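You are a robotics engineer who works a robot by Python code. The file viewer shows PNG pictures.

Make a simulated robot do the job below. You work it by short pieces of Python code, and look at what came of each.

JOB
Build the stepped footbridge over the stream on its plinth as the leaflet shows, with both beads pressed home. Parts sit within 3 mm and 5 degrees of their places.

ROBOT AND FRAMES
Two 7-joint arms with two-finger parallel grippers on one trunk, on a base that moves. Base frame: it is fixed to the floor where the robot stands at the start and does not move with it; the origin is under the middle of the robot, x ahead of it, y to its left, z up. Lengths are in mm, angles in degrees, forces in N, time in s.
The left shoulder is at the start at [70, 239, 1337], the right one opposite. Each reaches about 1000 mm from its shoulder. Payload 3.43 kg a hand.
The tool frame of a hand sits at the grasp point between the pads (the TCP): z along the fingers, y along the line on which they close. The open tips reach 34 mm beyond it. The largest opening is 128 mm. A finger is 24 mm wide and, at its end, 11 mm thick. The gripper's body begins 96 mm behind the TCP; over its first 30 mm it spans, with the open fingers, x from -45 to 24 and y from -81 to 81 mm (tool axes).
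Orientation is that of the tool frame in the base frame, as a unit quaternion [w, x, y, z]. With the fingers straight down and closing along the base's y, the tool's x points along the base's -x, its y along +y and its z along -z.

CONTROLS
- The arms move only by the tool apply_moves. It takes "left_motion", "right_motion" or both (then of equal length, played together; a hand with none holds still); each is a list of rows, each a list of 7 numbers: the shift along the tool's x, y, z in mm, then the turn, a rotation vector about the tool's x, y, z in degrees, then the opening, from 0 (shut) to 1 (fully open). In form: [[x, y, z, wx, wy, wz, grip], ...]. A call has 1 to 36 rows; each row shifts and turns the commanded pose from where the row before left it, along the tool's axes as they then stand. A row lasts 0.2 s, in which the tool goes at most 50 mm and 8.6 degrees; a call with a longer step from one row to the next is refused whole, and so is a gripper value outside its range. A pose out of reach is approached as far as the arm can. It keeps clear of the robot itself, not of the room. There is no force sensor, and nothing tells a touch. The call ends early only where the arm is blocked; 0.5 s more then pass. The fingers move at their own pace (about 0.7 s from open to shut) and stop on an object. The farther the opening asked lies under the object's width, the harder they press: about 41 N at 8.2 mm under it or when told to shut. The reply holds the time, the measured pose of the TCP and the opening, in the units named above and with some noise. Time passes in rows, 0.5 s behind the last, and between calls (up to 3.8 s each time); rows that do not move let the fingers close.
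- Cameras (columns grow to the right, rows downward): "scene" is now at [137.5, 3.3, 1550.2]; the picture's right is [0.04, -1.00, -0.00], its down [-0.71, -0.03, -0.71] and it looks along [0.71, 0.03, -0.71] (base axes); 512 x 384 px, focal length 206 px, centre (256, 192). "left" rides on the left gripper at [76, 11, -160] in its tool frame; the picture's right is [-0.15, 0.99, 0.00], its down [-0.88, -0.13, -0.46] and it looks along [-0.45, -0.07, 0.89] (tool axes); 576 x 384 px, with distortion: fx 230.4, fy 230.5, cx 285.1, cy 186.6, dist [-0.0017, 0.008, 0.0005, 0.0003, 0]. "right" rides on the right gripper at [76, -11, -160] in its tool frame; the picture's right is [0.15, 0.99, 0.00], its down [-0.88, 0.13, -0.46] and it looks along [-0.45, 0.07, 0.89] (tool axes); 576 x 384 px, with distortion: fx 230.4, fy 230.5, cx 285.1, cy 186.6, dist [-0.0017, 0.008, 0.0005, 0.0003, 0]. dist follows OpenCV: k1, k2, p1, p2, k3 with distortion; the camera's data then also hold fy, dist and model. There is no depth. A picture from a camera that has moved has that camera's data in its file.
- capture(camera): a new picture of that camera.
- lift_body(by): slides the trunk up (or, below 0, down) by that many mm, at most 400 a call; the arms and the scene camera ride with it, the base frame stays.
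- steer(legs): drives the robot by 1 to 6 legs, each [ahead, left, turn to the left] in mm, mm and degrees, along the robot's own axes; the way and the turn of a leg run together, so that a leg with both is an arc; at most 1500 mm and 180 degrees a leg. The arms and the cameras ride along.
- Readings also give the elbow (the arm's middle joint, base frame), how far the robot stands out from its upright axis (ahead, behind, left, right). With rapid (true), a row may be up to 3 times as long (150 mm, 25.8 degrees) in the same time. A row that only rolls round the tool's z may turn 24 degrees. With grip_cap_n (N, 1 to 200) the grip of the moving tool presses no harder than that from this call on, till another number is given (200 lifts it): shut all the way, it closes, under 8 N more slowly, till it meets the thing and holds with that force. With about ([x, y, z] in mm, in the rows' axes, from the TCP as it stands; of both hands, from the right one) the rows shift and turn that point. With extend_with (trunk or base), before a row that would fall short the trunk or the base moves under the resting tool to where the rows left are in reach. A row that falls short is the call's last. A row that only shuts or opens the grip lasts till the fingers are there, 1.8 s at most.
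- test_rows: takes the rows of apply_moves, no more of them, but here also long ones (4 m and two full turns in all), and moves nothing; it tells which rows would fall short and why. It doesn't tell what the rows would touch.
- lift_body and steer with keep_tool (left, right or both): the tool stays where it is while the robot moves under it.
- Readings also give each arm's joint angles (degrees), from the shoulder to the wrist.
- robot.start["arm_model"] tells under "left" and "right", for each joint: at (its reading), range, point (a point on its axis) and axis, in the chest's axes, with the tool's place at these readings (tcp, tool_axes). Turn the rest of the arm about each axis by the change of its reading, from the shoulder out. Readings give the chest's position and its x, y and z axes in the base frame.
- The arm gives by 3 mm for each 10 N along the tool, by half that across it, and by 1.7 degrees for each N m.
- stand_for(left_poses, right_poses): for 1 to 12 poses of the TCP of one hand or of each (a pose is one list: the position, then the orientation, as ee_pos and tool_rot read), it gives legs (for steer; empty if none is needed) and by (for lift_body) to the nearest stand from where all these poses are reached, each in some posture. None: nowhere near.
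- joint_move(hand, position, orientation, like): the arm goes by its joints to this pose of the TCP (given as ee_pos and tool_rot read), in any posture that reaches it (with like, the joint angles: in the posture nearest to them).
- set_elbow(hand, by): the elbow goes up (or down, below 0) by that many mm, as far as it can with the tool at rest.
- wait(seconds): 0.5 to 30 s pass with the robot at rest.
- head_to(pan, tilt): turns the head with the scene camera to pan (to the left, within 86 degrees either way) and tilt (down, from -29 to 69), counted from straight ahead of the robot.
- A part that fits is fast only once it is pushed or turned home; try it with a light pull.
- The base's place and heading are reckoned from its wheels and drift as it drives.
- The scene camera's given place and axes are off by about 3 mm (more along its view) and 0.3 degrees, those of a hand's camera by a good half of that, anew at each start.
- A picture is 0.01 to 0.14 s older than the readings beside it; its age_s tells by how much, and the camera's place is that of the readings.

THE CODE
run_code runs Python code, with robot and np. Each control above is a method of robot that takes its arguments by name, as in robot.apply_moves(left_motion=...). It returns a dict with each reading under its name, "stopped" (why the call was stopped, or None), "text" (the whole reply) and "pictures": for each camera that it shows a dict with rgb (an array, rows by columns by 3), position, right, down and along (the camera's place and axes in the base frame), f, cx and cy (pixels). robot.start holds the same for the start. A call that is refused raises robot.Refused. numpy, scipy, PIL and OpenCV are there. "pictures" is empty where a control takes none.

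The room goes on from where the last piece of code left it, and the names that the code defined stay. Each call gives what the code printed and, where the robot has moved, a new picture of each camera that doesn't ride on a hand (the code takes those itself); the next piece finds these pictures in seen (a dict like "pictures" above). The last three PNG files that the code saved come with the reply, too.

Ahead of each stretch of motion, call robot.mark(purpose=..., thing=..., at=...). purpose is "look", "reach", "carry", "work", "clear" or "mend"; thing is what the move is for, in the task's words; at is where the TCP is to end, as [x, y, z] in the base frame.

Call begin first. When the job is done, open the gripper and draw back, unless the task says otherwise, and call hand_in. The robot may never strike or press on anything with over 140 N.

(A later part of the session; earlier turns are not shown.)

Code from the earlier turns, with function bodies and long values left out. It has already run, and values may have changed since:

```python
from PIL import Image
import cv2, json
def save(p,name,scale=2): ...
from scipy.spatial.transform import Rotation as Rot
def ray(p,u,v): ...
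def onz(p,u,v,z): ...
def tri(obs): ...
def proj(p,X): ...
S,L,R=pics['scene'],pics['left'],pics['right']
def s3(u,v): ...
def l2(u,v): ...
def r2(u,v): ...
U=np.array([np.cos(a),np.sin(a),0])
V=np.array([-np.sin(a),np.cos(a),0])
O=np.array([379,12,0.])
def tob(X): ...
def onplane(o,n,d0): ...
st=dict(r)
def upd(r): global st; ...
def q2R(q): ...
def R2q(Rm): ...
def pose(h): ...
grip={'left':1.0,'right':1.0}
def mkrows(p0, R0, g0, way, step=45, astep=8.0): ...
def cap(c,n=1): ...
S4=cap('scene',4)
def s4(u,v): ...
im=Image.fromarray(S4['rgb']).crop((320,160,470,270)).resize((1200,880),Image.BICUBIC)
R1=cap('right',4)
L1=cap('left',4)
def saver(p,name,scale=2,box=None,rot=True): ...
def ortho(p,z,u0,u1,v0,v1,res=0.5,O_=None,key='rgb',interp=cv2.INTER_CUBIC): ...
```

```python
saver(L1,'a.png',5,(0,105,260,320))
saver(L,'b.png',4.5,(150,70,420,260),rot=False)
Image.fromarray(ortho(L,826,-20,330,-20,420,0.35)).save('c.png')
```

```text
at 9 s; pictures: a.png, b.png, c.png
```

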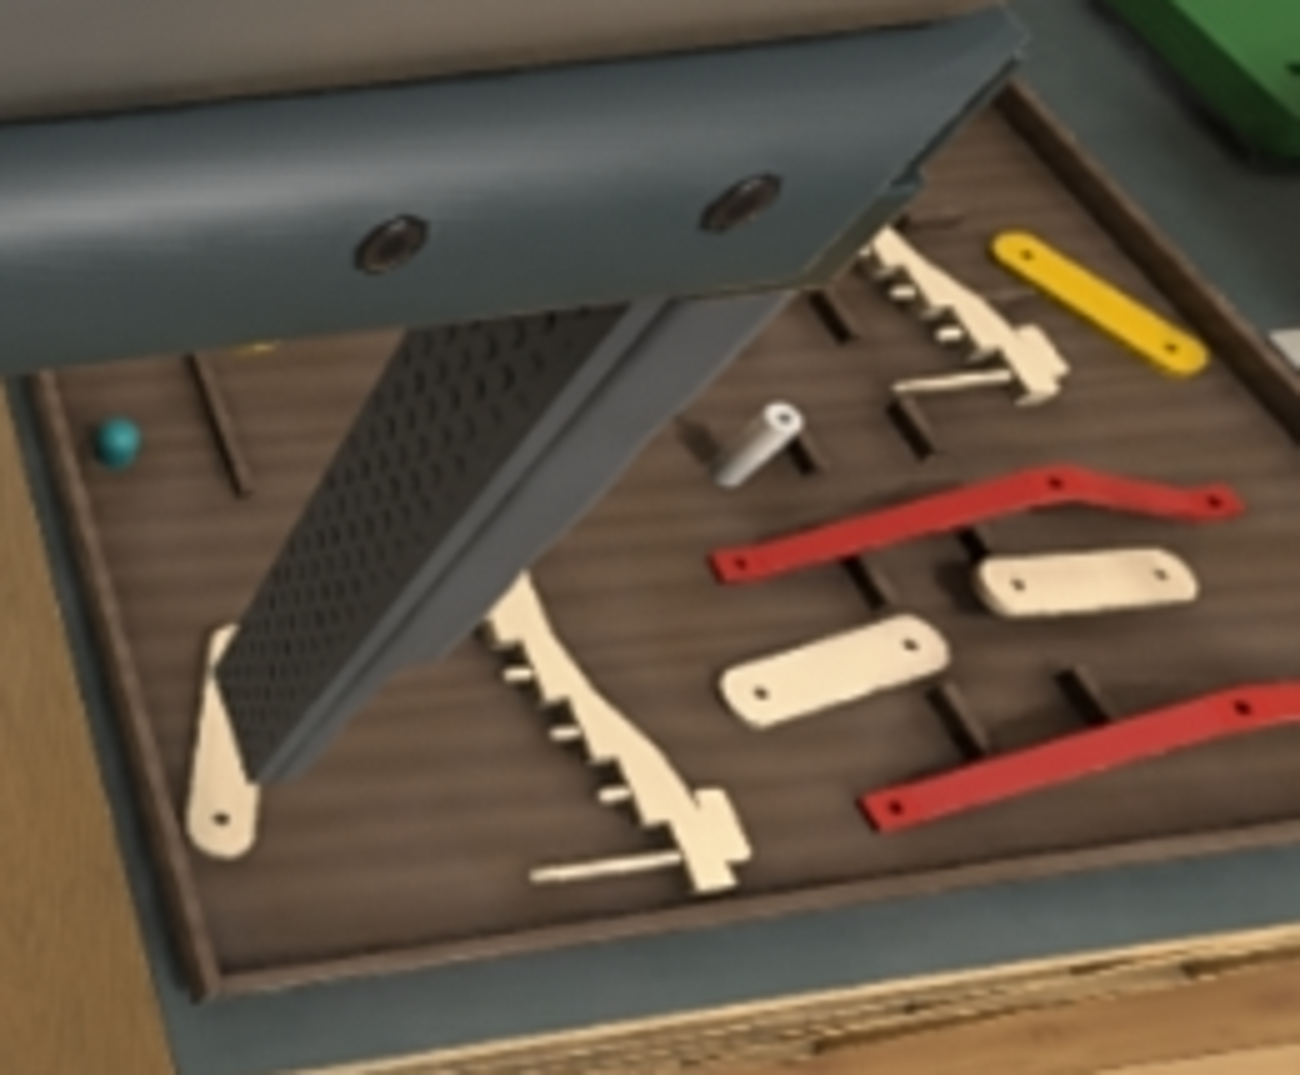

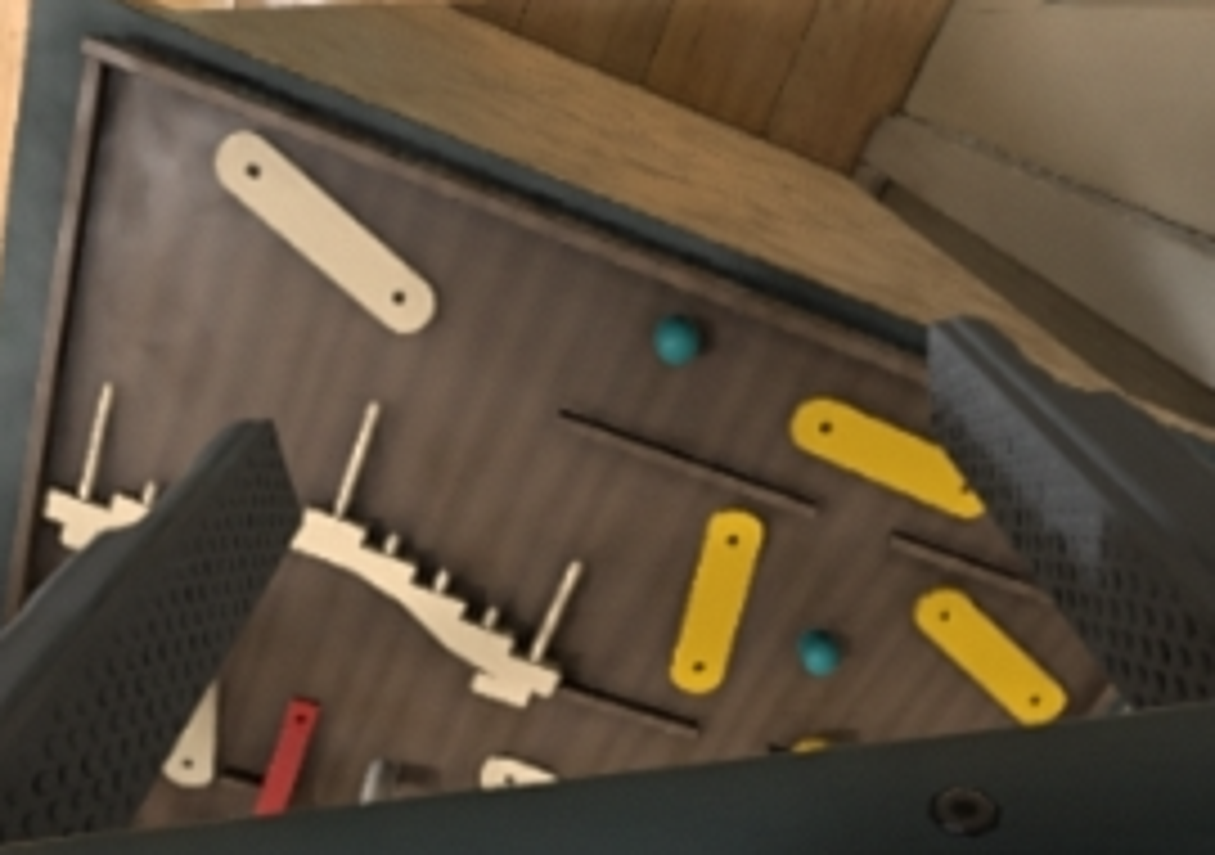

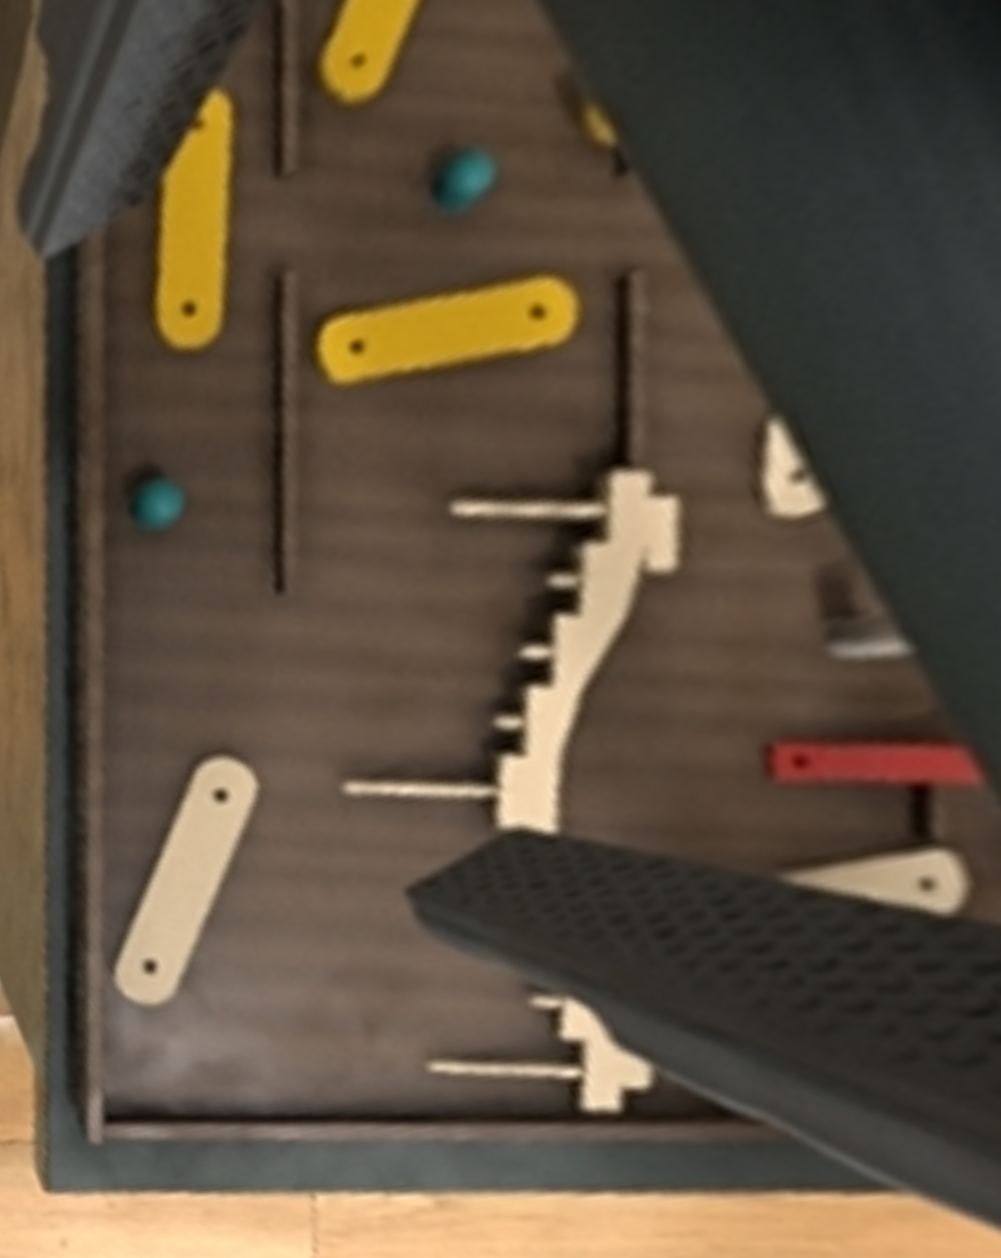

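```python
AM=robot.start['arm_model']
def fk(h,q,chest=None):
    m=AM[h]; Rm=np.eye(3); t=np.zeros(3); pts=[]; axs=[]
    for i in range(7):
        p=np.array(m['point'][i]); ax=np.array(m['axis'][i]); ax=ax/np.linalg.norm(ax)
        pts.append(Rm@p+t); axs.append(Rm@ax)
        Ri=Rot.from_rotvec(ax*np.radians(q[i]-m['at'][i])).as_matrix()
        t=Rm@(p-Ri@p)+t; Rm=Rm@Ri
    tcp=Rm@np.array(m['tcp'])+t; Rt=Rm@np.array(m['tool_axes']).T
    pts=np.array(pts);axs=np.array(axs)
    if chest is None: chest=(np.array(st['chest position']),np.array(st['chest axes']).T)
    c,C=chest
    return C@tcp+c, C@Rt, pts@C.T+c, axs@C.T
for h in('left','right'):
    tcp,Rt,pts,axs=fk(h,st[h+'_joint angles']); print(tcp,st[h+'_ee_pos'],pts[3],st[h+'_elbow']); print(np.degrees(Rot.from_matrix(Rt.T@pose(h)[1]).as_rotvec()))
im=cv2.resize(S4['rgb'],None,fx=6,fy=6,interpolation=cv2.INTER_CUBIC)
tcp,Rt,pts,axs=fk('left',st['left_joint angles'])
def dot(im,p,X,s,col=(255,0,0),r=3):
    for x in proj(p,X): cv2.circle(im,(int((x[0]+.5)*s),int((x[1]+.5)*s)),r,col,-1)
w=pts[5]; a6=axs[5]; e1=np.array([0,0,1.]); e2=np.cross(a6,e1)
for off,col in((-40,(255,0,0)),(40,(0,255,0))):
    dot(im,S4,[w+off*a6+45*(np.cos(t)*e1+np.sin(t)*e2) for t in np.linspace(0,6.28,30)],6,col)
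dot(im,S4,[pts[3]+(w-pts[3])*t for t in np.linspace(0.3,1,12)],6,(0,0,255))
dot(im,S4,[tcp+Rt@np.array([x,y,34]) for x in(-12,12) for y in(-64,64)],6,(255,255,0))
Image.fromarray(im[850:1750,0:1300]).save('a.png')
for h in('left',):
    m=AM[h]; P=np.array(m['point']); A=np.array(m['axis'])
    print('elbow offset from j3 axis',np.linalg.norm(np.cross(P[3]-P[2],A[2])),'from j5',np.linalg.norm(np.cross(P[3]-P[4],A[4])))
```

```text
[ 321.9   94.6 1046. ] [323.6, 96.2, 1045.0] [   6.6  154.6 1176.1] [8.7, 153.1, 1176.1]
[-0.2  0.2  0.1]
[ 773.1 -402.  1019.4] [776.1, -399.4, 1018.9] [ 844.7 -707.5 1381.9] [843.7, -707.1, 1382.9]
[-0.1  0.2  0.1]
elbow offset from j3 axis 32.64074075258708 from j5 32.709301810035626
at 9 s; pictures: a.png
```

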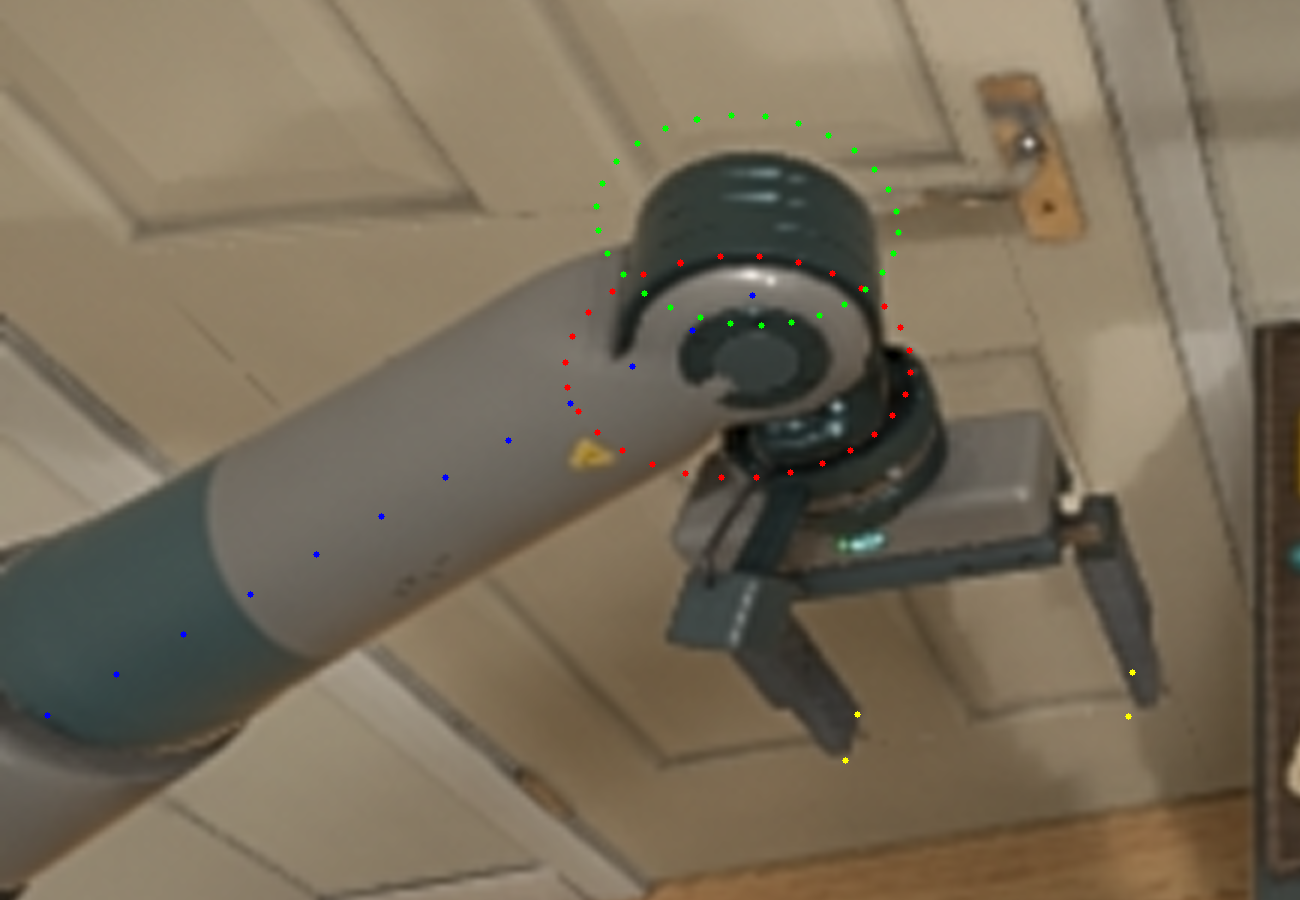

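```python
from scipy.optimize import least_squares
Z=np.array([0,0,1.])
def Bp(u,v,z): return O+u*U+v*V+z*Z
def toolR(az,lean=0.0):
    # az: direction (deg from U) of tool x (camera side) when vertical; lean>0: wrist moves away from the camera side (camera on the upper side)
    a=np.radians(az); x=np.cos(a)*U+np.sin(a)*V; z=-Z; y=np.cross(z,x)
    l=np.radians(lean)
    z2=z*np.cos(l)+x*np.sin(l); x2=x*np.cos(l)-z*np.sin(l)
    return np.stack([x2,y,z2],1)
def chest_at(ur,vr,rot,zc):
    a=np.radians(90+rot); x=np.cos(a)*U+np.sin(a)*V; y=np.cross(Z,x)
    return Bp(ur,vr,zc)+9*x, np.stack([x,y,Z],1)
def ik(h,p,Rm,q0,chest=None,w=0.02,elb=None):
    rg=np.array(AM[h]['range']); q0=np.clip(q0,rg[:,0]+.5,rg[:,1]-.5)
    def f(q):
        t,Rt,pts,_=fk(h,q,chest)
        e=[(t-p),np.degrees(Rot.from_matrix(Rm.T@Rt).as_rotvec())*5,w*(q-q0)]
        if elb is not None: e.append([0.05*(pts[3][2]-elb)])
        return np.concatenate(e)
    s=least_squares(f,q0,bounds=(rg[:,0],rg[:,1]),max_nfev=60)
    return s.x,np.linalg.norm(s.fun[:6])
def spheres(h,q,chest=None):
    t,Rt,pts,axs=fk(h,q,chest)
    sp=[]
    e3=pts[2]+axs[2]*((pts[3]-pts[2])@axs[2]); e5=pts[4]+axs[4]*((pts[3]-pts[4])@axs[4])
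    for s in np.linspace(0.2,1,9): sp.append((pts[1]+(e3-pts[1])*s,58,'upper'))
    sp.append((pts[3],62,'elbow'))
    for s in np.linspace(0,1,10): sp.append((e5+(pts[5]-e5)*s,52-10*s,'fore'))
    sp.append((pts[5],48,'wrist'))
    for zz in(-200,-165): sp.append((t+Rt@np.array([0,0,zz]),45,'flange'))
    for yy in(-70,-35,0,35,70): 
        sp.append((t+Rt@np.array([-8,yy,-125]),38,'body'))
    sp.append((t+Rt@np.array([82,11 if h=='left' else -11,-172]),32,'cam'))
    return sp
def dbox(p,lo,hi): return np.linalg.norm(np.maximum(0,np.maximum(np.array(lo)-p,p-np.array(hi))))
def dseg(p,a,b):
    a=np.array(a,float);b=np.array(b,float);t=np.clip((p-a)@(b-a)/((b-a)@(b-a)),0,1);return np.linalg.norm(p-a-t*(b-a))
LEAF=dict(u0=548,u1=1000,top=(197,1088),front=(35,817),back=(240,817))
def dleaf(p):
    du=max(0,LEAF['u0']-p[0],p[0]-LEAF['u1']); q=p[1:]
    T,F,B=LEAF['top'],LEAF['front'],LEAF['back']
    inside=q[1]<T[1] and F[0]+(T[0]-F[0])*(q[1]-F[1])/(T[1]-F[1])<q[0]<B[0]+(T[0]-B[0])*(q[1]-B[1])/(T[1]-B[1])
    d=0 if inside else min(dseg(q,F,T),dseg(q,T,B))
    return np.hypot(du,d)
SHELF=dict(v=298,z=1248); WALLV=505
def clear(h,q,chest=None):
    out={}
    for c,r_,n in spheres(h,q,chest):
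        p=tob(c)
        for k,d in(('shelf',dbox(p,(-5,SHELF['v'],SHELF['z']),(1050,600,1700))),('leaf',dleaf(p)),('wall',WALLV-p[1]),('bench',dbox(p,(0,0,0),(1020,520,835)))):
            d=d-r_
            if k not in out or d<out[k][0]: out[k]=(round(d),n)
    return out
def tips2tcp(p,Rm): return p-34*Rm[:,2]
tests={'plankR':((850,400,850),0,0),'plankR_hi':((850,400,910),0,0),'plankR15':((850,400,850),0,15),'plankM_hi':((750,400,945),0,25),'sleeveR':((850,432,915),0,25),'beadM':((750,432,950),0,25),'plankL':((650,400,850),0,15),
 'pickFarL':((58,352,823),0,15),'pickNearL':((52,120,823),-22,15),'pickNear':((280,108,823),100,15),'pickNear2':((388,130,823),87,15),'rail':((380,75,840),0,25),'sleeve':((490,450,830),0,25)}
for stand in [(500,-345,-35,1280),(560,-345,-35,1280),(560,-345,-45,1337)]:
    ch=chest_at(*stand); print(stand,'shoulder',tob(fk('left',AM['left']['at'],ch)[2][1]))
    for n,(tp,az,le) in tests.items():
        Rm=toolR(az,le); p=tips2tcp(Bp(*tp),Rm)
        best=None
        for q7 in(-60,60):
            q,e=ik('left',p,Rm,np.array([60,35,-60,80,-100,70,q7]),ch,elb=1130)
            if best is None or e<best[1]-.1: best=(q,e)
        q,e=best
        print('  ',n,np.round(q),round(e,1),tob(fk('left',q,ch)[2][3]).round(),{k:v for k,v in clear('left',q,ch).items() if v[0]<70})
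```

```text
(500, -345, -35, 1280) shoulder [ 346.  -147.2 1280.6]
   plankR [  69.   -0.  -39.   25. -144.   89.  -39.] 0.2 [ 600.  174. 1150.] {'leaf': (-15, 'fore'), 'wall': (-3, 'body')}
   plankR_hi [  69.   -0.  -29.   34. -153.  100.  -39.] 0.2 [ 596.  178. 1153.] {'shelf': (20, 'wrist'), 'leaf': (-16, 'upper'), 'wall': (-3, 'body')}
   plankR15 [  67.   17.  -65.   51. -111.   76.  -26.] 0.0 [ 489.  229. 1130.] {'leaf': (17, 'elbow'), 'wall': (-3, 'body')}
   plankM_hi [  62.   37.  -55.   81. -106.   79.  -21.] 0.0 [ 336.  255. 1130.] {'shelf': (10, 'wrist'), 'wall': (-3, 'body')}
   sleeveR [  66.   21.  -53.   56. -112.   76.  -31.] 0.0 [ 459.  239. 1131.] {'shelf': (40, 'wrist'), 'leaf': (45, 'elbow'), 'wall': (-35, 'body')}
   beadM [  62.   35.  -51.   74. -107.   81.  -27.] 0.0 [ 355.  255. 1131.] {'shelf': (5, 'wrist'), 'wall': (-35, 'body')}
   plankL [  60.   45.  -66.   83. -105.   75.  -22.] 0.0 [ 278.  249. 1130.] {'shelf': (66, 'elbow'), 'wall': (-3, 'body')}
   pickFarL [ 143.  115. -143.   76.  -94.   82.  -85.] 0.0 [ -23.   18. 1134.] {'wall': (45, 'body')}
   pickNearL [ 116.  138. -122.  109.  -98.   86. -101.] 0.0 [ -56. -185. 1133.] {}
   pickNear [  35.   90.  -92.  144. -153.   66.  119.] 31.8 [   5.  113. 1254.] {}
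   pickNear2 [  17.   71.  -57.  144. -145.   87.  101.] 20.6 [  59.  134. 1128.] {'leaf': (54, 'body')}
   rail [  98.  100. -147.  144. -133.   40.   -0.] 3.4 [ -31.   55. 1246.] {}
   sleeve [ 44.  61. -53.  80. -91.  64. -47.] 0.0 [ 150.  204. 1130.] {'wall': (-53, 'body')}
(560, -345, -35, 1280) shoulder [ 406.  -147.2 1280.6]
   plankR [  67.   15.  -62.   50. -120.   91.  -26.] 0.0 [ 561.  225. 1131.] {'leaf': (-11, 'elbow'), 'wall': (-3, 'body')}
   plankR_hi [  66.   14.  -50.   54. -129.  101.  -27.] 0.0 [ 565.  224. 1134.] {'shelf': (20, 'wrist'), 'leaf': (-16, 'upper'), 'wall': (-3, 'body')}
   plankR15 [  66.   27.  -69.   64. -108.   75.  -22.] 0.0 [ 478.  248. 1129.] {'shelf': (67, 'elbow'), 'leaf': (34, 'elbow'), 'wall': (-3, 'body')}
   plankM_hi [  59.   45.  -53.   88. -104.   79.  -22.] 0.0 [ 339.  250. 1130.] {'shelf': (10, 'wrist'), 'wall': (-3, 'body')}
   sleeveR [  64.   30.  -57.   66. -107.   75.  -28.] 0.0 [ 451.  253. 1130.] {'shelf': (40, 'wrist'), 'leaf': (58, 'elbow'), 'wall': (-35, 'body')}
   beadM [  60.   42.  -50.   80. -104.   81.  -27.] 0.0 [ 357.  252. 1131.] {'shelf': (5, 'wrist'), 'wall': (-35, 'body')}
   plankL [  55.   52.  -62.   88. -104.   75.  -25.] 0.0 [ 285.  236. 1130.] {'wall': (-3, 'body')}
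   pickFarL [ 145.  115. -141.   66.  -94.   84.  -95.] 0.0 [  39.   22. 1134.] {'wall': (45, 'body')}
   pickNearL [ 116.  138. -118.  100.  -97.   89. -111.] 0.0 [   5. -188. 1133.] {}
   pickNear [  98.  113. -147.  144. -150.   66.   94.] 15.4 [  -5.  -33. 1232.] {}
   pickNear2 [ -30.   69.   -7.  144. -145.   83.   85.] 22.2 [  51.   39. 1127.] {'leaf': (60, 'body')}
   rail [ 118.  130. -145.  141. -112.   65.  -38.] 0.0 [   3. -132. 1133.] {}
   sleeve [ 36.  65. -44.  80. -89.  66. -53.] 0.0 [ 176.  183. 1131.] {'wall': (-53, 'body')}
(560, -345, -45, 1337) shoulder [ 442.7 -123.5 1337.6]
   plankR [  55.   28.  -50.   59. -127.   91.  -24.] 0.0 [ 554.  237. 1132.] {'shelf': (69, 'elbow'), 'leaf': (-2, 'elbow'), 'wall': (-3, 'body')}
   plankR_hi [  55.   27.  -40.   65. -132.  102.  -25.] 0.0 [ 557.  237. 1134.] {'shelf': (20, 'wrist'), 'leaf': (-6, 'upper'), 'wall': (-3, 'body')}
   plankR15 [  51.   38.  -53.   71. -116.   76.  -22.] 0.0 [ 477.  252. 1131.] {'shelf': (64, 'elbow'), 'leaf': (37, 'elbow'), 'wall': (-3, 'body')}
   plankM_hi [  36.   52.  -30.   93. -110.   80.  -24.] 0.0 [ 343.  240. 1132.] {'shelf': (10, 'wrist'), 'wall': (-3, 'body')}
   sleeveR [  48.   40.  -41.   74. -113.   76.  -28.] 0.0 [ 450.  253. 1132.] {'shelf': (40, 'wrist'), 'leaf': (59, 'elbow'), 'wall': (-35, 'body')}
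   beadM [  39.   50.  -29.   86. -110.   82.  -29.] 0.0 [ 361.  245. 1132.] {'shelf': (5, 'wrist'), 'wall': (-35, 'body')}
   plankL [  28.   57.  -34.   91. -112.   76.  -28.] 0.0 [ 293.  223. 1132.] {'wall': (-3, 'body')}
   pickFarL [ 143.  128. -123.   57. -107.   88. -106.] 0.0 [ 100.   37. 1134.] {'wall': (45, 'body')}
   pickNearL [ 110.  147. -121.   91.  -94.   78. -119.] 0.4 [  37. -166. 1202.] {}
   pickNear [  79.  113. -147.  139. -164.   53.  113.] 19.5 [  52.   55. 1339.] {}
   pickNear2 [ -52.   43.   14.  143. -157.   82.   69.] 0.0 [  74.  -68. 1124.] {'leaf': (65, 'body')}
   rail [  83.  117. -147.  134. -133.   23.  -15.] 1.2 [  39.   24. 1331.] {}
   sleeve [  0.  61.  -3.  79. -96.  69. -59.] 0.0 [ 201.  166. 1132.] {'wall': (-53, 'body')}
at 9 s; pictures: none, as the robot has not moved
```

```python
def zoom(p,box,s,name,rot=False,gain=1.0):
    a=p['rgb'][box[1]:box[3],box[0]:box[2]].astype(np.float32)
    a=cv2.resize(a,None,fx=s,fy=s,interpolation=cv2.INTER_CUBIC)
    a=255*(np.clip(a,0,255)/255)**(1/gain)
    if rot: a=a[::-1,::-1]
    Image.fromarray(a.astype(np.uint8)).save(name)
a=np.concatenate([ortho(S4,838,520,1040,260,560,0.5),ortho(S,838,520,1040,260,560,0.5)],0)
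Image.fromarray((255*(a/255.)**0.6).astype(np.uint8)).save('a.png')
zoom(L1,(0,240,90,340),10,'b.png',True,1.5)
a=ortho(L1,838,480,760,200,560,0.4); Image.fromarray((255*(a/255.)**0.6).astype(np.uint8)).save('c.png')
```

```text
at 9 s; pictures: a.png, b.png, c.png
```

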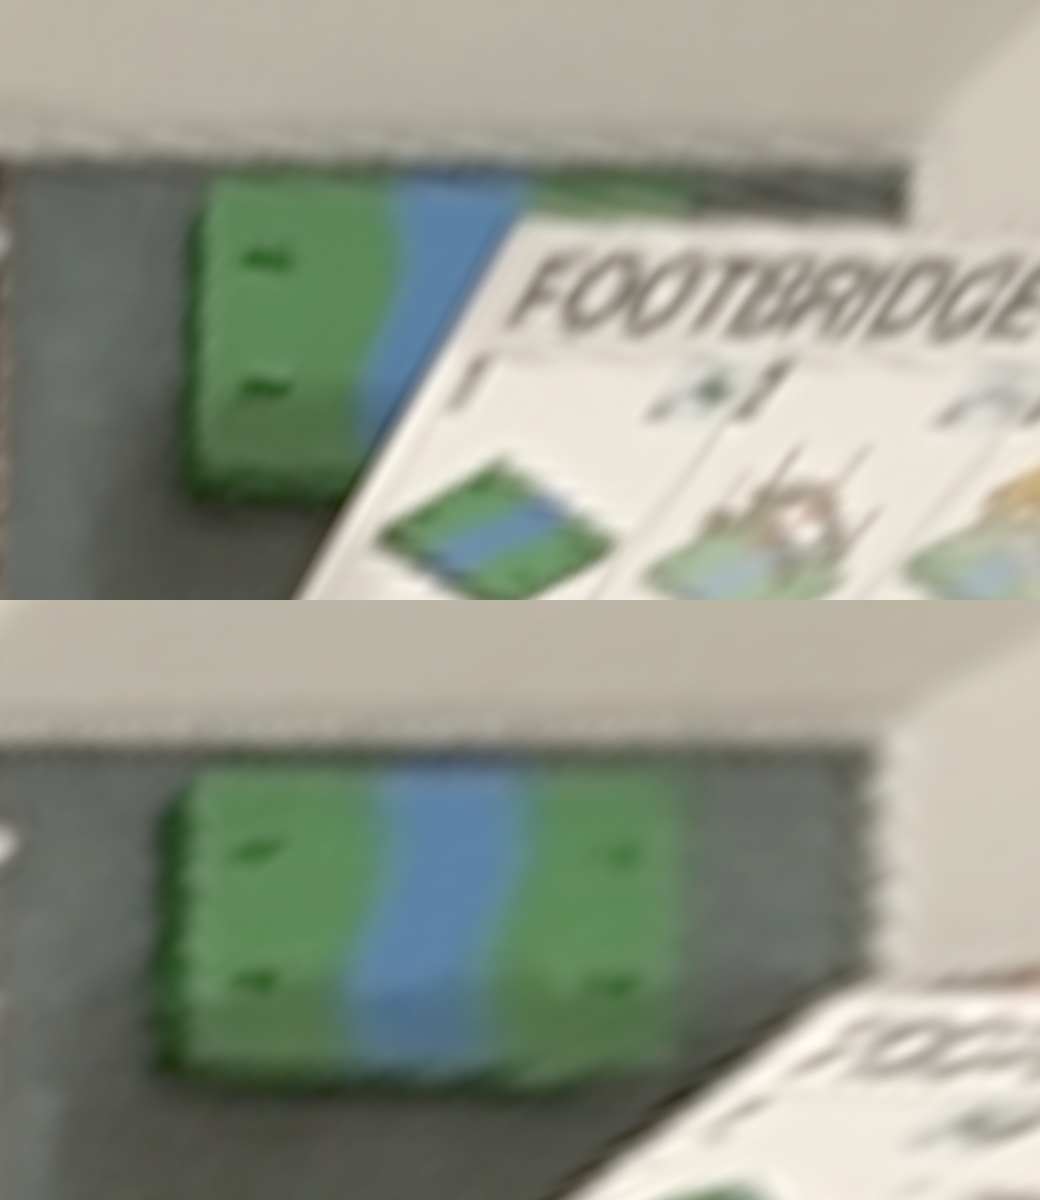

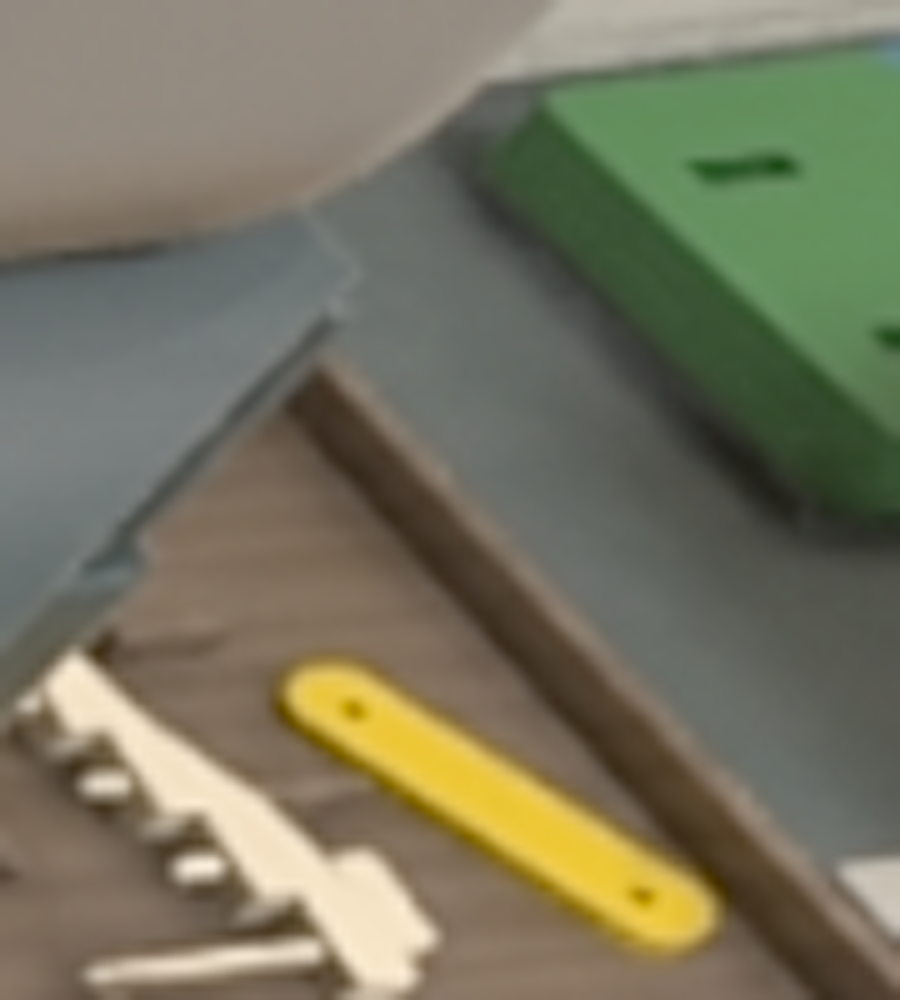

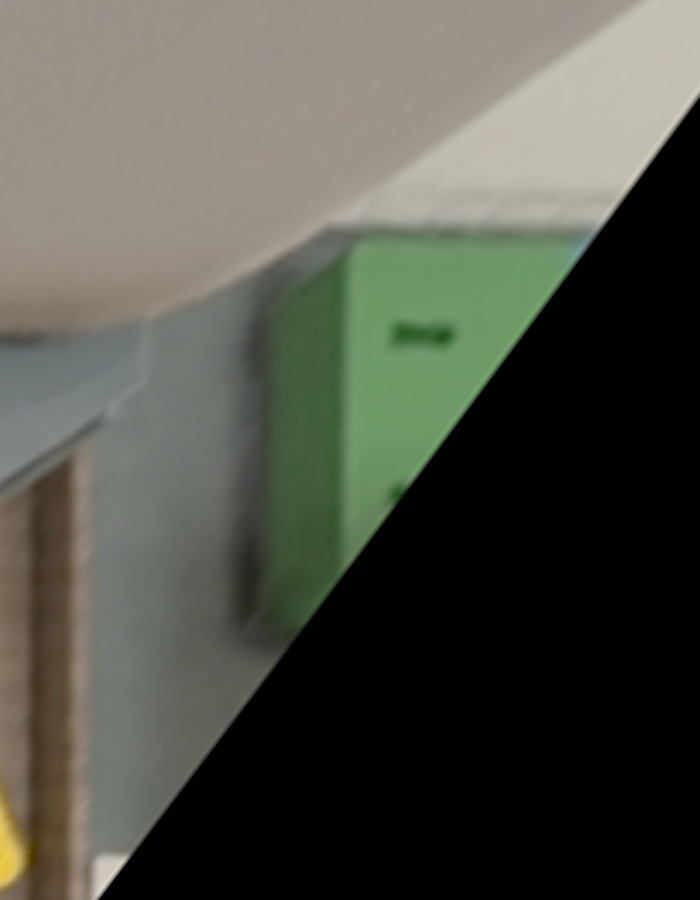

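```python
from scipy.spatial.transform import Slerp
def read(n=1):
    P={'left':[],'right':[]};Q={'left':[],'right':[]}
    return st
def plan(h,way,blend=40,vmax=46,amax=8.2,last=None,n=None,start=None):
    # way: list of (p,R,g); corners are rounded; returns list of poses (p,R,g), one a row
    p0,R0=start if start is not None else pose(h)
    W=[(p0,R0,grip[h])]
    for w in way: W.append((np.array(w[0],float),w[1] if w[1] is not None else W[-1][1],W[-1][2] if len(w)<3 or w[2] is None else w[2]))
    ps=[];qs=[];gs=[]
    for a,b in zip(W[:-1],W[1:]):
        rv=Rot.from_matrix(a[1].T@b[1]).as_rotvec()
        Ln=max(np.linalg.norm(b[0]-a[0]),np.degrees(np.linalg.norm(rv))*vmax/amax,1.0)
        m=int(np.ceil(Ln))
        t=np.arange(m)/m
        ps.append(a[0]+t[:,None]*(b[0]-a[0])); gs.append(a[2]+t*(b[2]-a[2]))
        qs.append((Rot.from_matrix(a[1])*Rot.from_rotvec(t[:,None]*rv)).as_quat())
    ps=np.vstack(ps+[W[-1][0][None]]);gs=np.concatenate(gs+[[W[-1][2]]]);qs=np.vstack(qs+[Rot.from_matrix(W[-1][1]).as_quat()[None]])
    for i in range(1,len(qs)):
        if qs[i]@qs[i-1]<0: qs[i]*=-1
    N=len(ps)
    if blend and len(W)>2:
        X=np.hstack([ps,qs]);Y=X.copy()
        for i in range(N):
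            k=min(int(blend),i,N-1-i); Y[i]=X[i-k:i+k+1].mean(0)
        ps=Y[:,:3];qs=Y[:,3:]/np.linalg.norm(Y[:,3:],axis=1,keepdims=True)
    rs=Rot.from_quat(qs)
    ds=np.maximum(np.linalg.norm(np.diff(ps,axis=0),axis=1),np.degrees((rs[:-1].inv()*rs[1:]).magnitude())*vmax/amax)+1e-6
    s=np.concatenate([[0],np.cumsum(ds)]); Lt=s[-1]
    # speed profile: ease in and out
    def prof(m):
        w=np.ones(m)*vmax
        for i in range(m):
            w[i]=min(vmax,20+18*i,(last if last else 14)*(1.7**(m-1-i)))
        return w
    m=1
    while prof(m).sum()<Lt: m+=1
    if n: m=max(m,n)
    w=prof(m); ss=np.cumsum(w)/w.sum()*Lt
    sl=Slerp(s,rs)
    return [(np.array([np.interp(x,s,ps[:,k]) for k in range(3)]),sl(min(x,Lt)).as_matrix(),float(np.interp(x,s,gs))) for x in ss]
def torows(p0,R0,poses):
    rows=[]
    for p,Rm,g in poses:
        rows.append([float(x) for x in list(R0.T@(p-p0))+list(np.degrees(Rot.from_matrix(R0.T@Rm).as_rotvec()))]+[float(np.clip(g,0,1))]); p0,R0=p,Rm
    return rows
def simulate(h,poses,verbose=True):
    q=np.array(st[h+'_joint angles']); worst={}; 
    t,Rt,_,_=fk(h,q); off=pose(h)[0]-t
    for i,(p,Rm,g) in enumerate(poses):
        q,e=ik(h,p-off,Rm,q)
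        if e>1 and verbose: print('  ik short',i,round(e,1),q.round())
        for k,v in clear(h,q).items():
            if k not in worst or v[0]<worst[k][0]: worst[k]=(v[0],v[1],i)
    if verbose: print(h,len(poses),'rows; end q',q.round(),'elbow',tob(fk(h,q)[2][3]).round(),worst)
    return q,worst
def test(h,poses):
    rows=torows(*pose(h),poses)
    if len(rows)>36: 
        poses=poses[1::2]+([poses[-1]] if len(poses)%2 else []); rows=torows(*pose(h),poses)
    print(robot.test_rows(**{h+'_motion':rows})['text'])
def show(h):
    p,Rm=pose(h); print(h,'tcp',tob(p),'tips',tob(p+34*Rm[:,2]),'w',st[h+'_width'],'q',np.round(st[h+'_joint angles']),'elbow',tob(st[h+'_elbow']).round(),clear(h,st[h+'_joint angles']))
def run(left=None,right=None,**kw):
    hs={h:P for h,P in(('left',left),('right',right)) if P}
    n=max(len(P) for P in hs.values())
    rows={h:torows(*pose(h),P+[P[-1]]*(n-len(P))) for h,P in hs.items()}
    for i in range(0,n,36):
        r=upd(robot.apply_moves(**{h+'_motion':rw[i:i+36] for h,rw in rows.items()},**kw))
        for h,rw in rows.items(): grip[h]=rw[i:i+36][-1][6]
        if r['stopped'] or 'short' in r['text']: print(r['text']); break
    for h,P in hs.items():
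        p,Rm=pose(h)
        with np.printoptions(precision=2): print(h,'err',tob(p)-tob(P[-1][0]),np.degrees(Rot.from_matrix(Rm@P[-1][1].T).as_rotvec()))
        show(h)
    return r
upd(robot.capture(camera='scene'))
P=plan('right',[(Bp(360,20,990),toolR(-135),None),(Bp(165,150,930),toolR(180),None)])
simulate('right',P); test('right',P)
P2=plan('right',[(Bp(360,20,990),toolR(-135),None),(Bp(400,333,856),toolR(180),None)])
simulate('right',P2); test('right',P2)
```

```text
right 14 rows; end q [  54.   18.  -63.   94. -124.  104.  -28.] elbow [ 444.  -32. 1103.] {'shelf': (124, 'wrist', 13), 'leaf': (142, 'fore', 11), 'wall': (251, 'body', 13), 'bench': (182, 'body', 13)}
every row is in reach
right 16 rows; end q [  63.   18.  -60.   36. -121.   81.  -77.] elbow [ 445.    2. 1164.] {'shelf': (84, 'wrist', 12), 'leaf': (62, 'fore', 13), 'wall': (68, 'body', 15), 'bench': (108, 'body', 15)}
every row is in reach
at 9 s; pictures: scene
```

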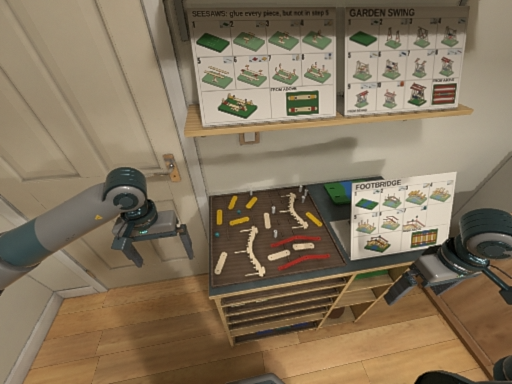

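```python
robot.mark(purpose="reach",thing="first arch",at=list(Bp(165,150,858)))
P=plan('right',[(Bp(390,-10,1000),toolR(-135),None),(Bp(215,130,965),toolR(180),0.95)])
run(right=P)
R2=cap('right',5); saver(R2,'a.png',2,rot=True)
Image.fromarray(ortho(R2,826,0,330,0,380,0.33)).save('b.png')
```

```text
right err [-1.58  0.02 -0.8 ] [ 0.08 -0.14  0.15]
right tcp [213.4 130.  964.2] tips [213.5 130.1 930.2] w 122.0 q [  61.   28.  -70.  103. -114.  100.  -22.] elbow [ 515.  -28. 1155.] {'shelf': (130, 'wrist'), 'leaf': (147, 'fore'), 'wall': (271, 'body'), 'bench': (219, 'body')}
at 13 s; pictures: scene, a.png, b.png
```

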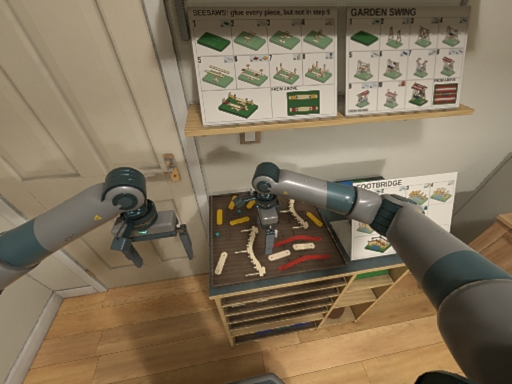

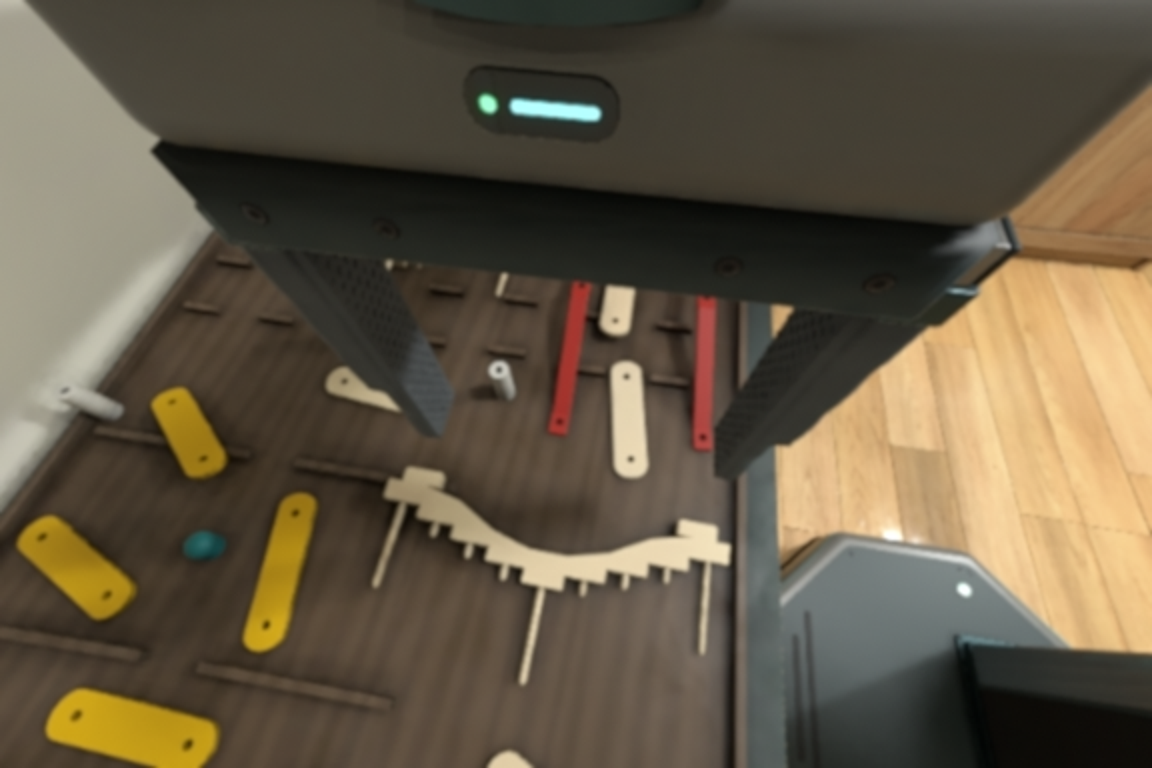

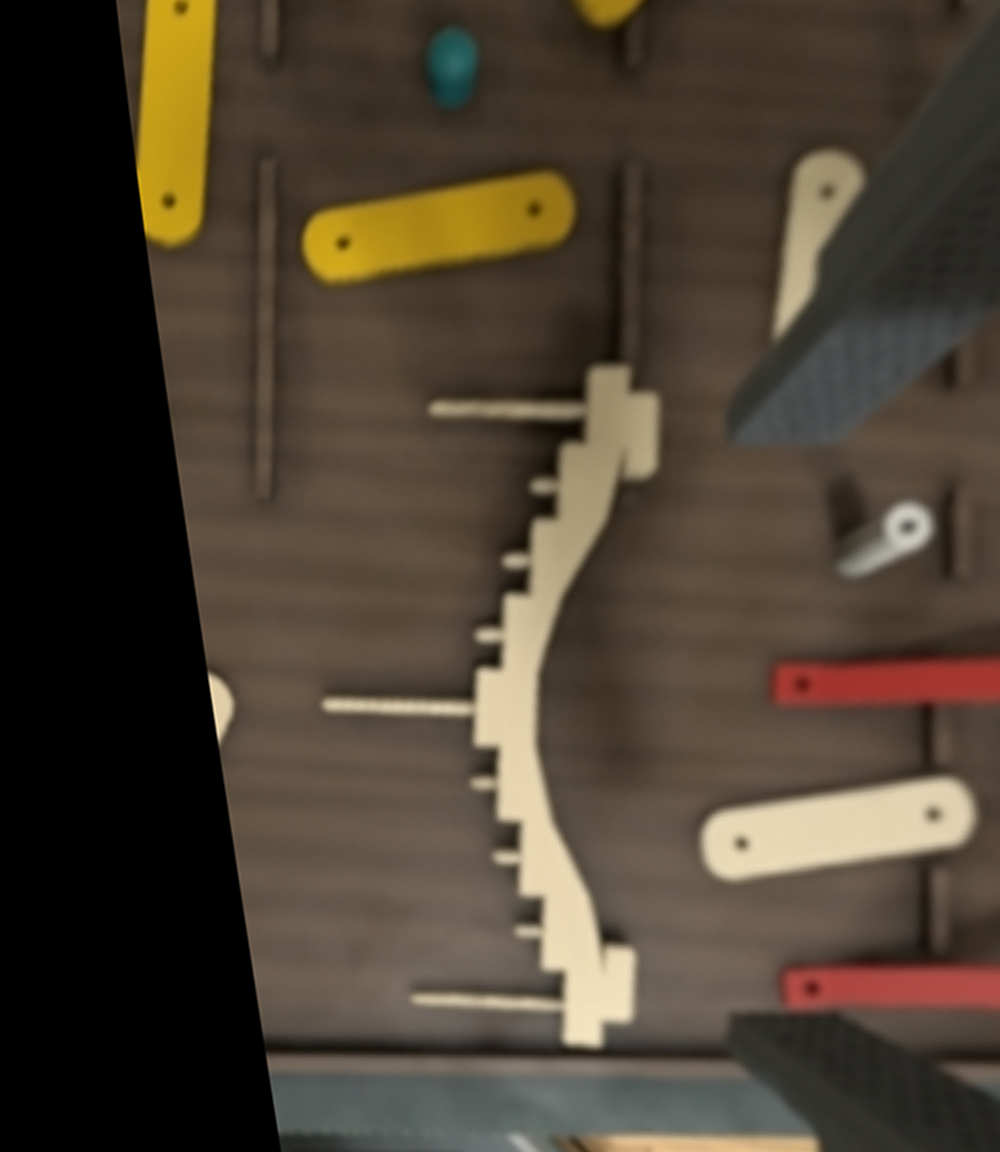

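```python
def meas(h,n=8,c=None):
    ps=[];qs=[];ws=[]
    for i in range(n):
        r=robot.capture(camera=c or h); upd(r); ps.append(r[h+'_ee_pos']); qs.append(r[h+'_tool_rot']); ws.append(r[h+'_width'])
    return np.array(ps),np.array(qs),np.array(ws)
ps,qs,ws=meas('right',6)
with np.printoptions(precision=3): print(ps,qs,ws,st['time_s'])
P=plan('right',[(Bp(159.5,146.3,888),toolR(178),112/128)])
run(right=P)
R3=cap('right',5); saver(R3,'a.png',2,rot=True)
Image.fromarray(ortho(R3,826,0,330,0,380,0.33)).save('b.png')
ps,qs,ws=meas('right',3); print(tob(ps.mean(0)))
```

```text
Traceback (most recent call last):
  File "code17", line 7, in <module>
    ps,qs,ws=meas('right',6)
             ~~~~^^^^^^^^^^^
  File "code17", line 5, in meas
    r=robot.capture(camera=c or h); upd(r); ps.append(r[h+'_ee_pos']); qs.append(r[h+'_tool_rot']); ws.append(r[h+'_width'])
                                                      ~^^^^^^^^^^^^^
KeyError: 'right_ee_pos'
at 13 s; pictures: none, as the robot has not moved
```

```python
r=robot.capture(camera='right'); print(r.keys(), r['text'])
p0,R0=pose('right')
with np.printoptions(precision=4):
    for i in range(5):
        p=robot.capture(camera='right')['pictures']['right']; print(p['position'],p['along'],p['right'],p['rgb'][100,100],p['age_s'])
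    print(R0.T@(p['position']-p0),R0.T@p['right'],R0.T@p['down'],R0.T@p['along'])
    print(st['text'])
```

```text
dict_keys(['stopped', 'text', 'taken', 'pictures']) taken
[ 557.5   47.6 1124.2] [ 0.427  -0.1628 -0.8895] [0.3596 0.9331 0.0018] [128 137 137] 0.121
[ 557.5   47.6 1124.2] [ 0.427  -0.1628 -0.8895] [0.3596 0.9331 0.0018] [123 133 132] 0.121
[ 557.5   47.6 1124.2] [ 0.427  -0.1628 -0.8895] [0.3596 0.9331 0.0018] [127 136 136] 0.121
[ 557.5   47.6 1124.2] [ 0.427  -0.1628 -0.8895] [0.3596 0.9331 0.0018] [130 140 139] 0.121
[ 557.5   47.6 1124.2] [ 0.427  -0.1628 -0.8895] [0.3596 0.9331 0.0018] [110 118 118] 0.121
[  75.805   -10.0609 -160.1332] [0.1473 0.9891 0.0004] [-0.8805  0.1314 -0.4553] [-0.4505  0.0668  0.8903]
taken
at 13 s; pictures: none, as the robot has not moved
```

```python
def camrel(h,p):
    p0,R0=pose(h); 
    with np.printoptions(precision=4): print('cam in tool',R0.T@(p['position']-p0),R0.T@p['right'],R0.T@p['along'])
P=plan('right',[(Bp(159.5,146.3,888),toolR(178),112/128)])
run(right=P)
R3=cap('right',5); saver(R3,'a.png',2,rot=True); camrel('right',R3)
Image.fromarray(ortho(R3,826,0,330,0,380,0.33)).save('b.png')
```

```text
right err [-0.11 -0.47  0.  ] [-0.36 -0.02  0.27]
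right tcp [159.4 145.8 888. ] tips [159.5 145.6 854. ] w 112.2 q [  57.   20.  -74.   92. -121.   94.  -23.] elbow [ 457.  -26. 1120.] {'shelf': (148, 'wrist'), 'leaf': (142, 'fore'), 'wall': (255, 'body'), 'bench': (144, 'body')}
cam in tool [  75.0339  -10.6037 -160.914 ] [ 0.1436  0.9897 -0.0016] [-0.4503  0.0668  0.8905]
at 15 s; pictures: scene, a.png, b.png
```

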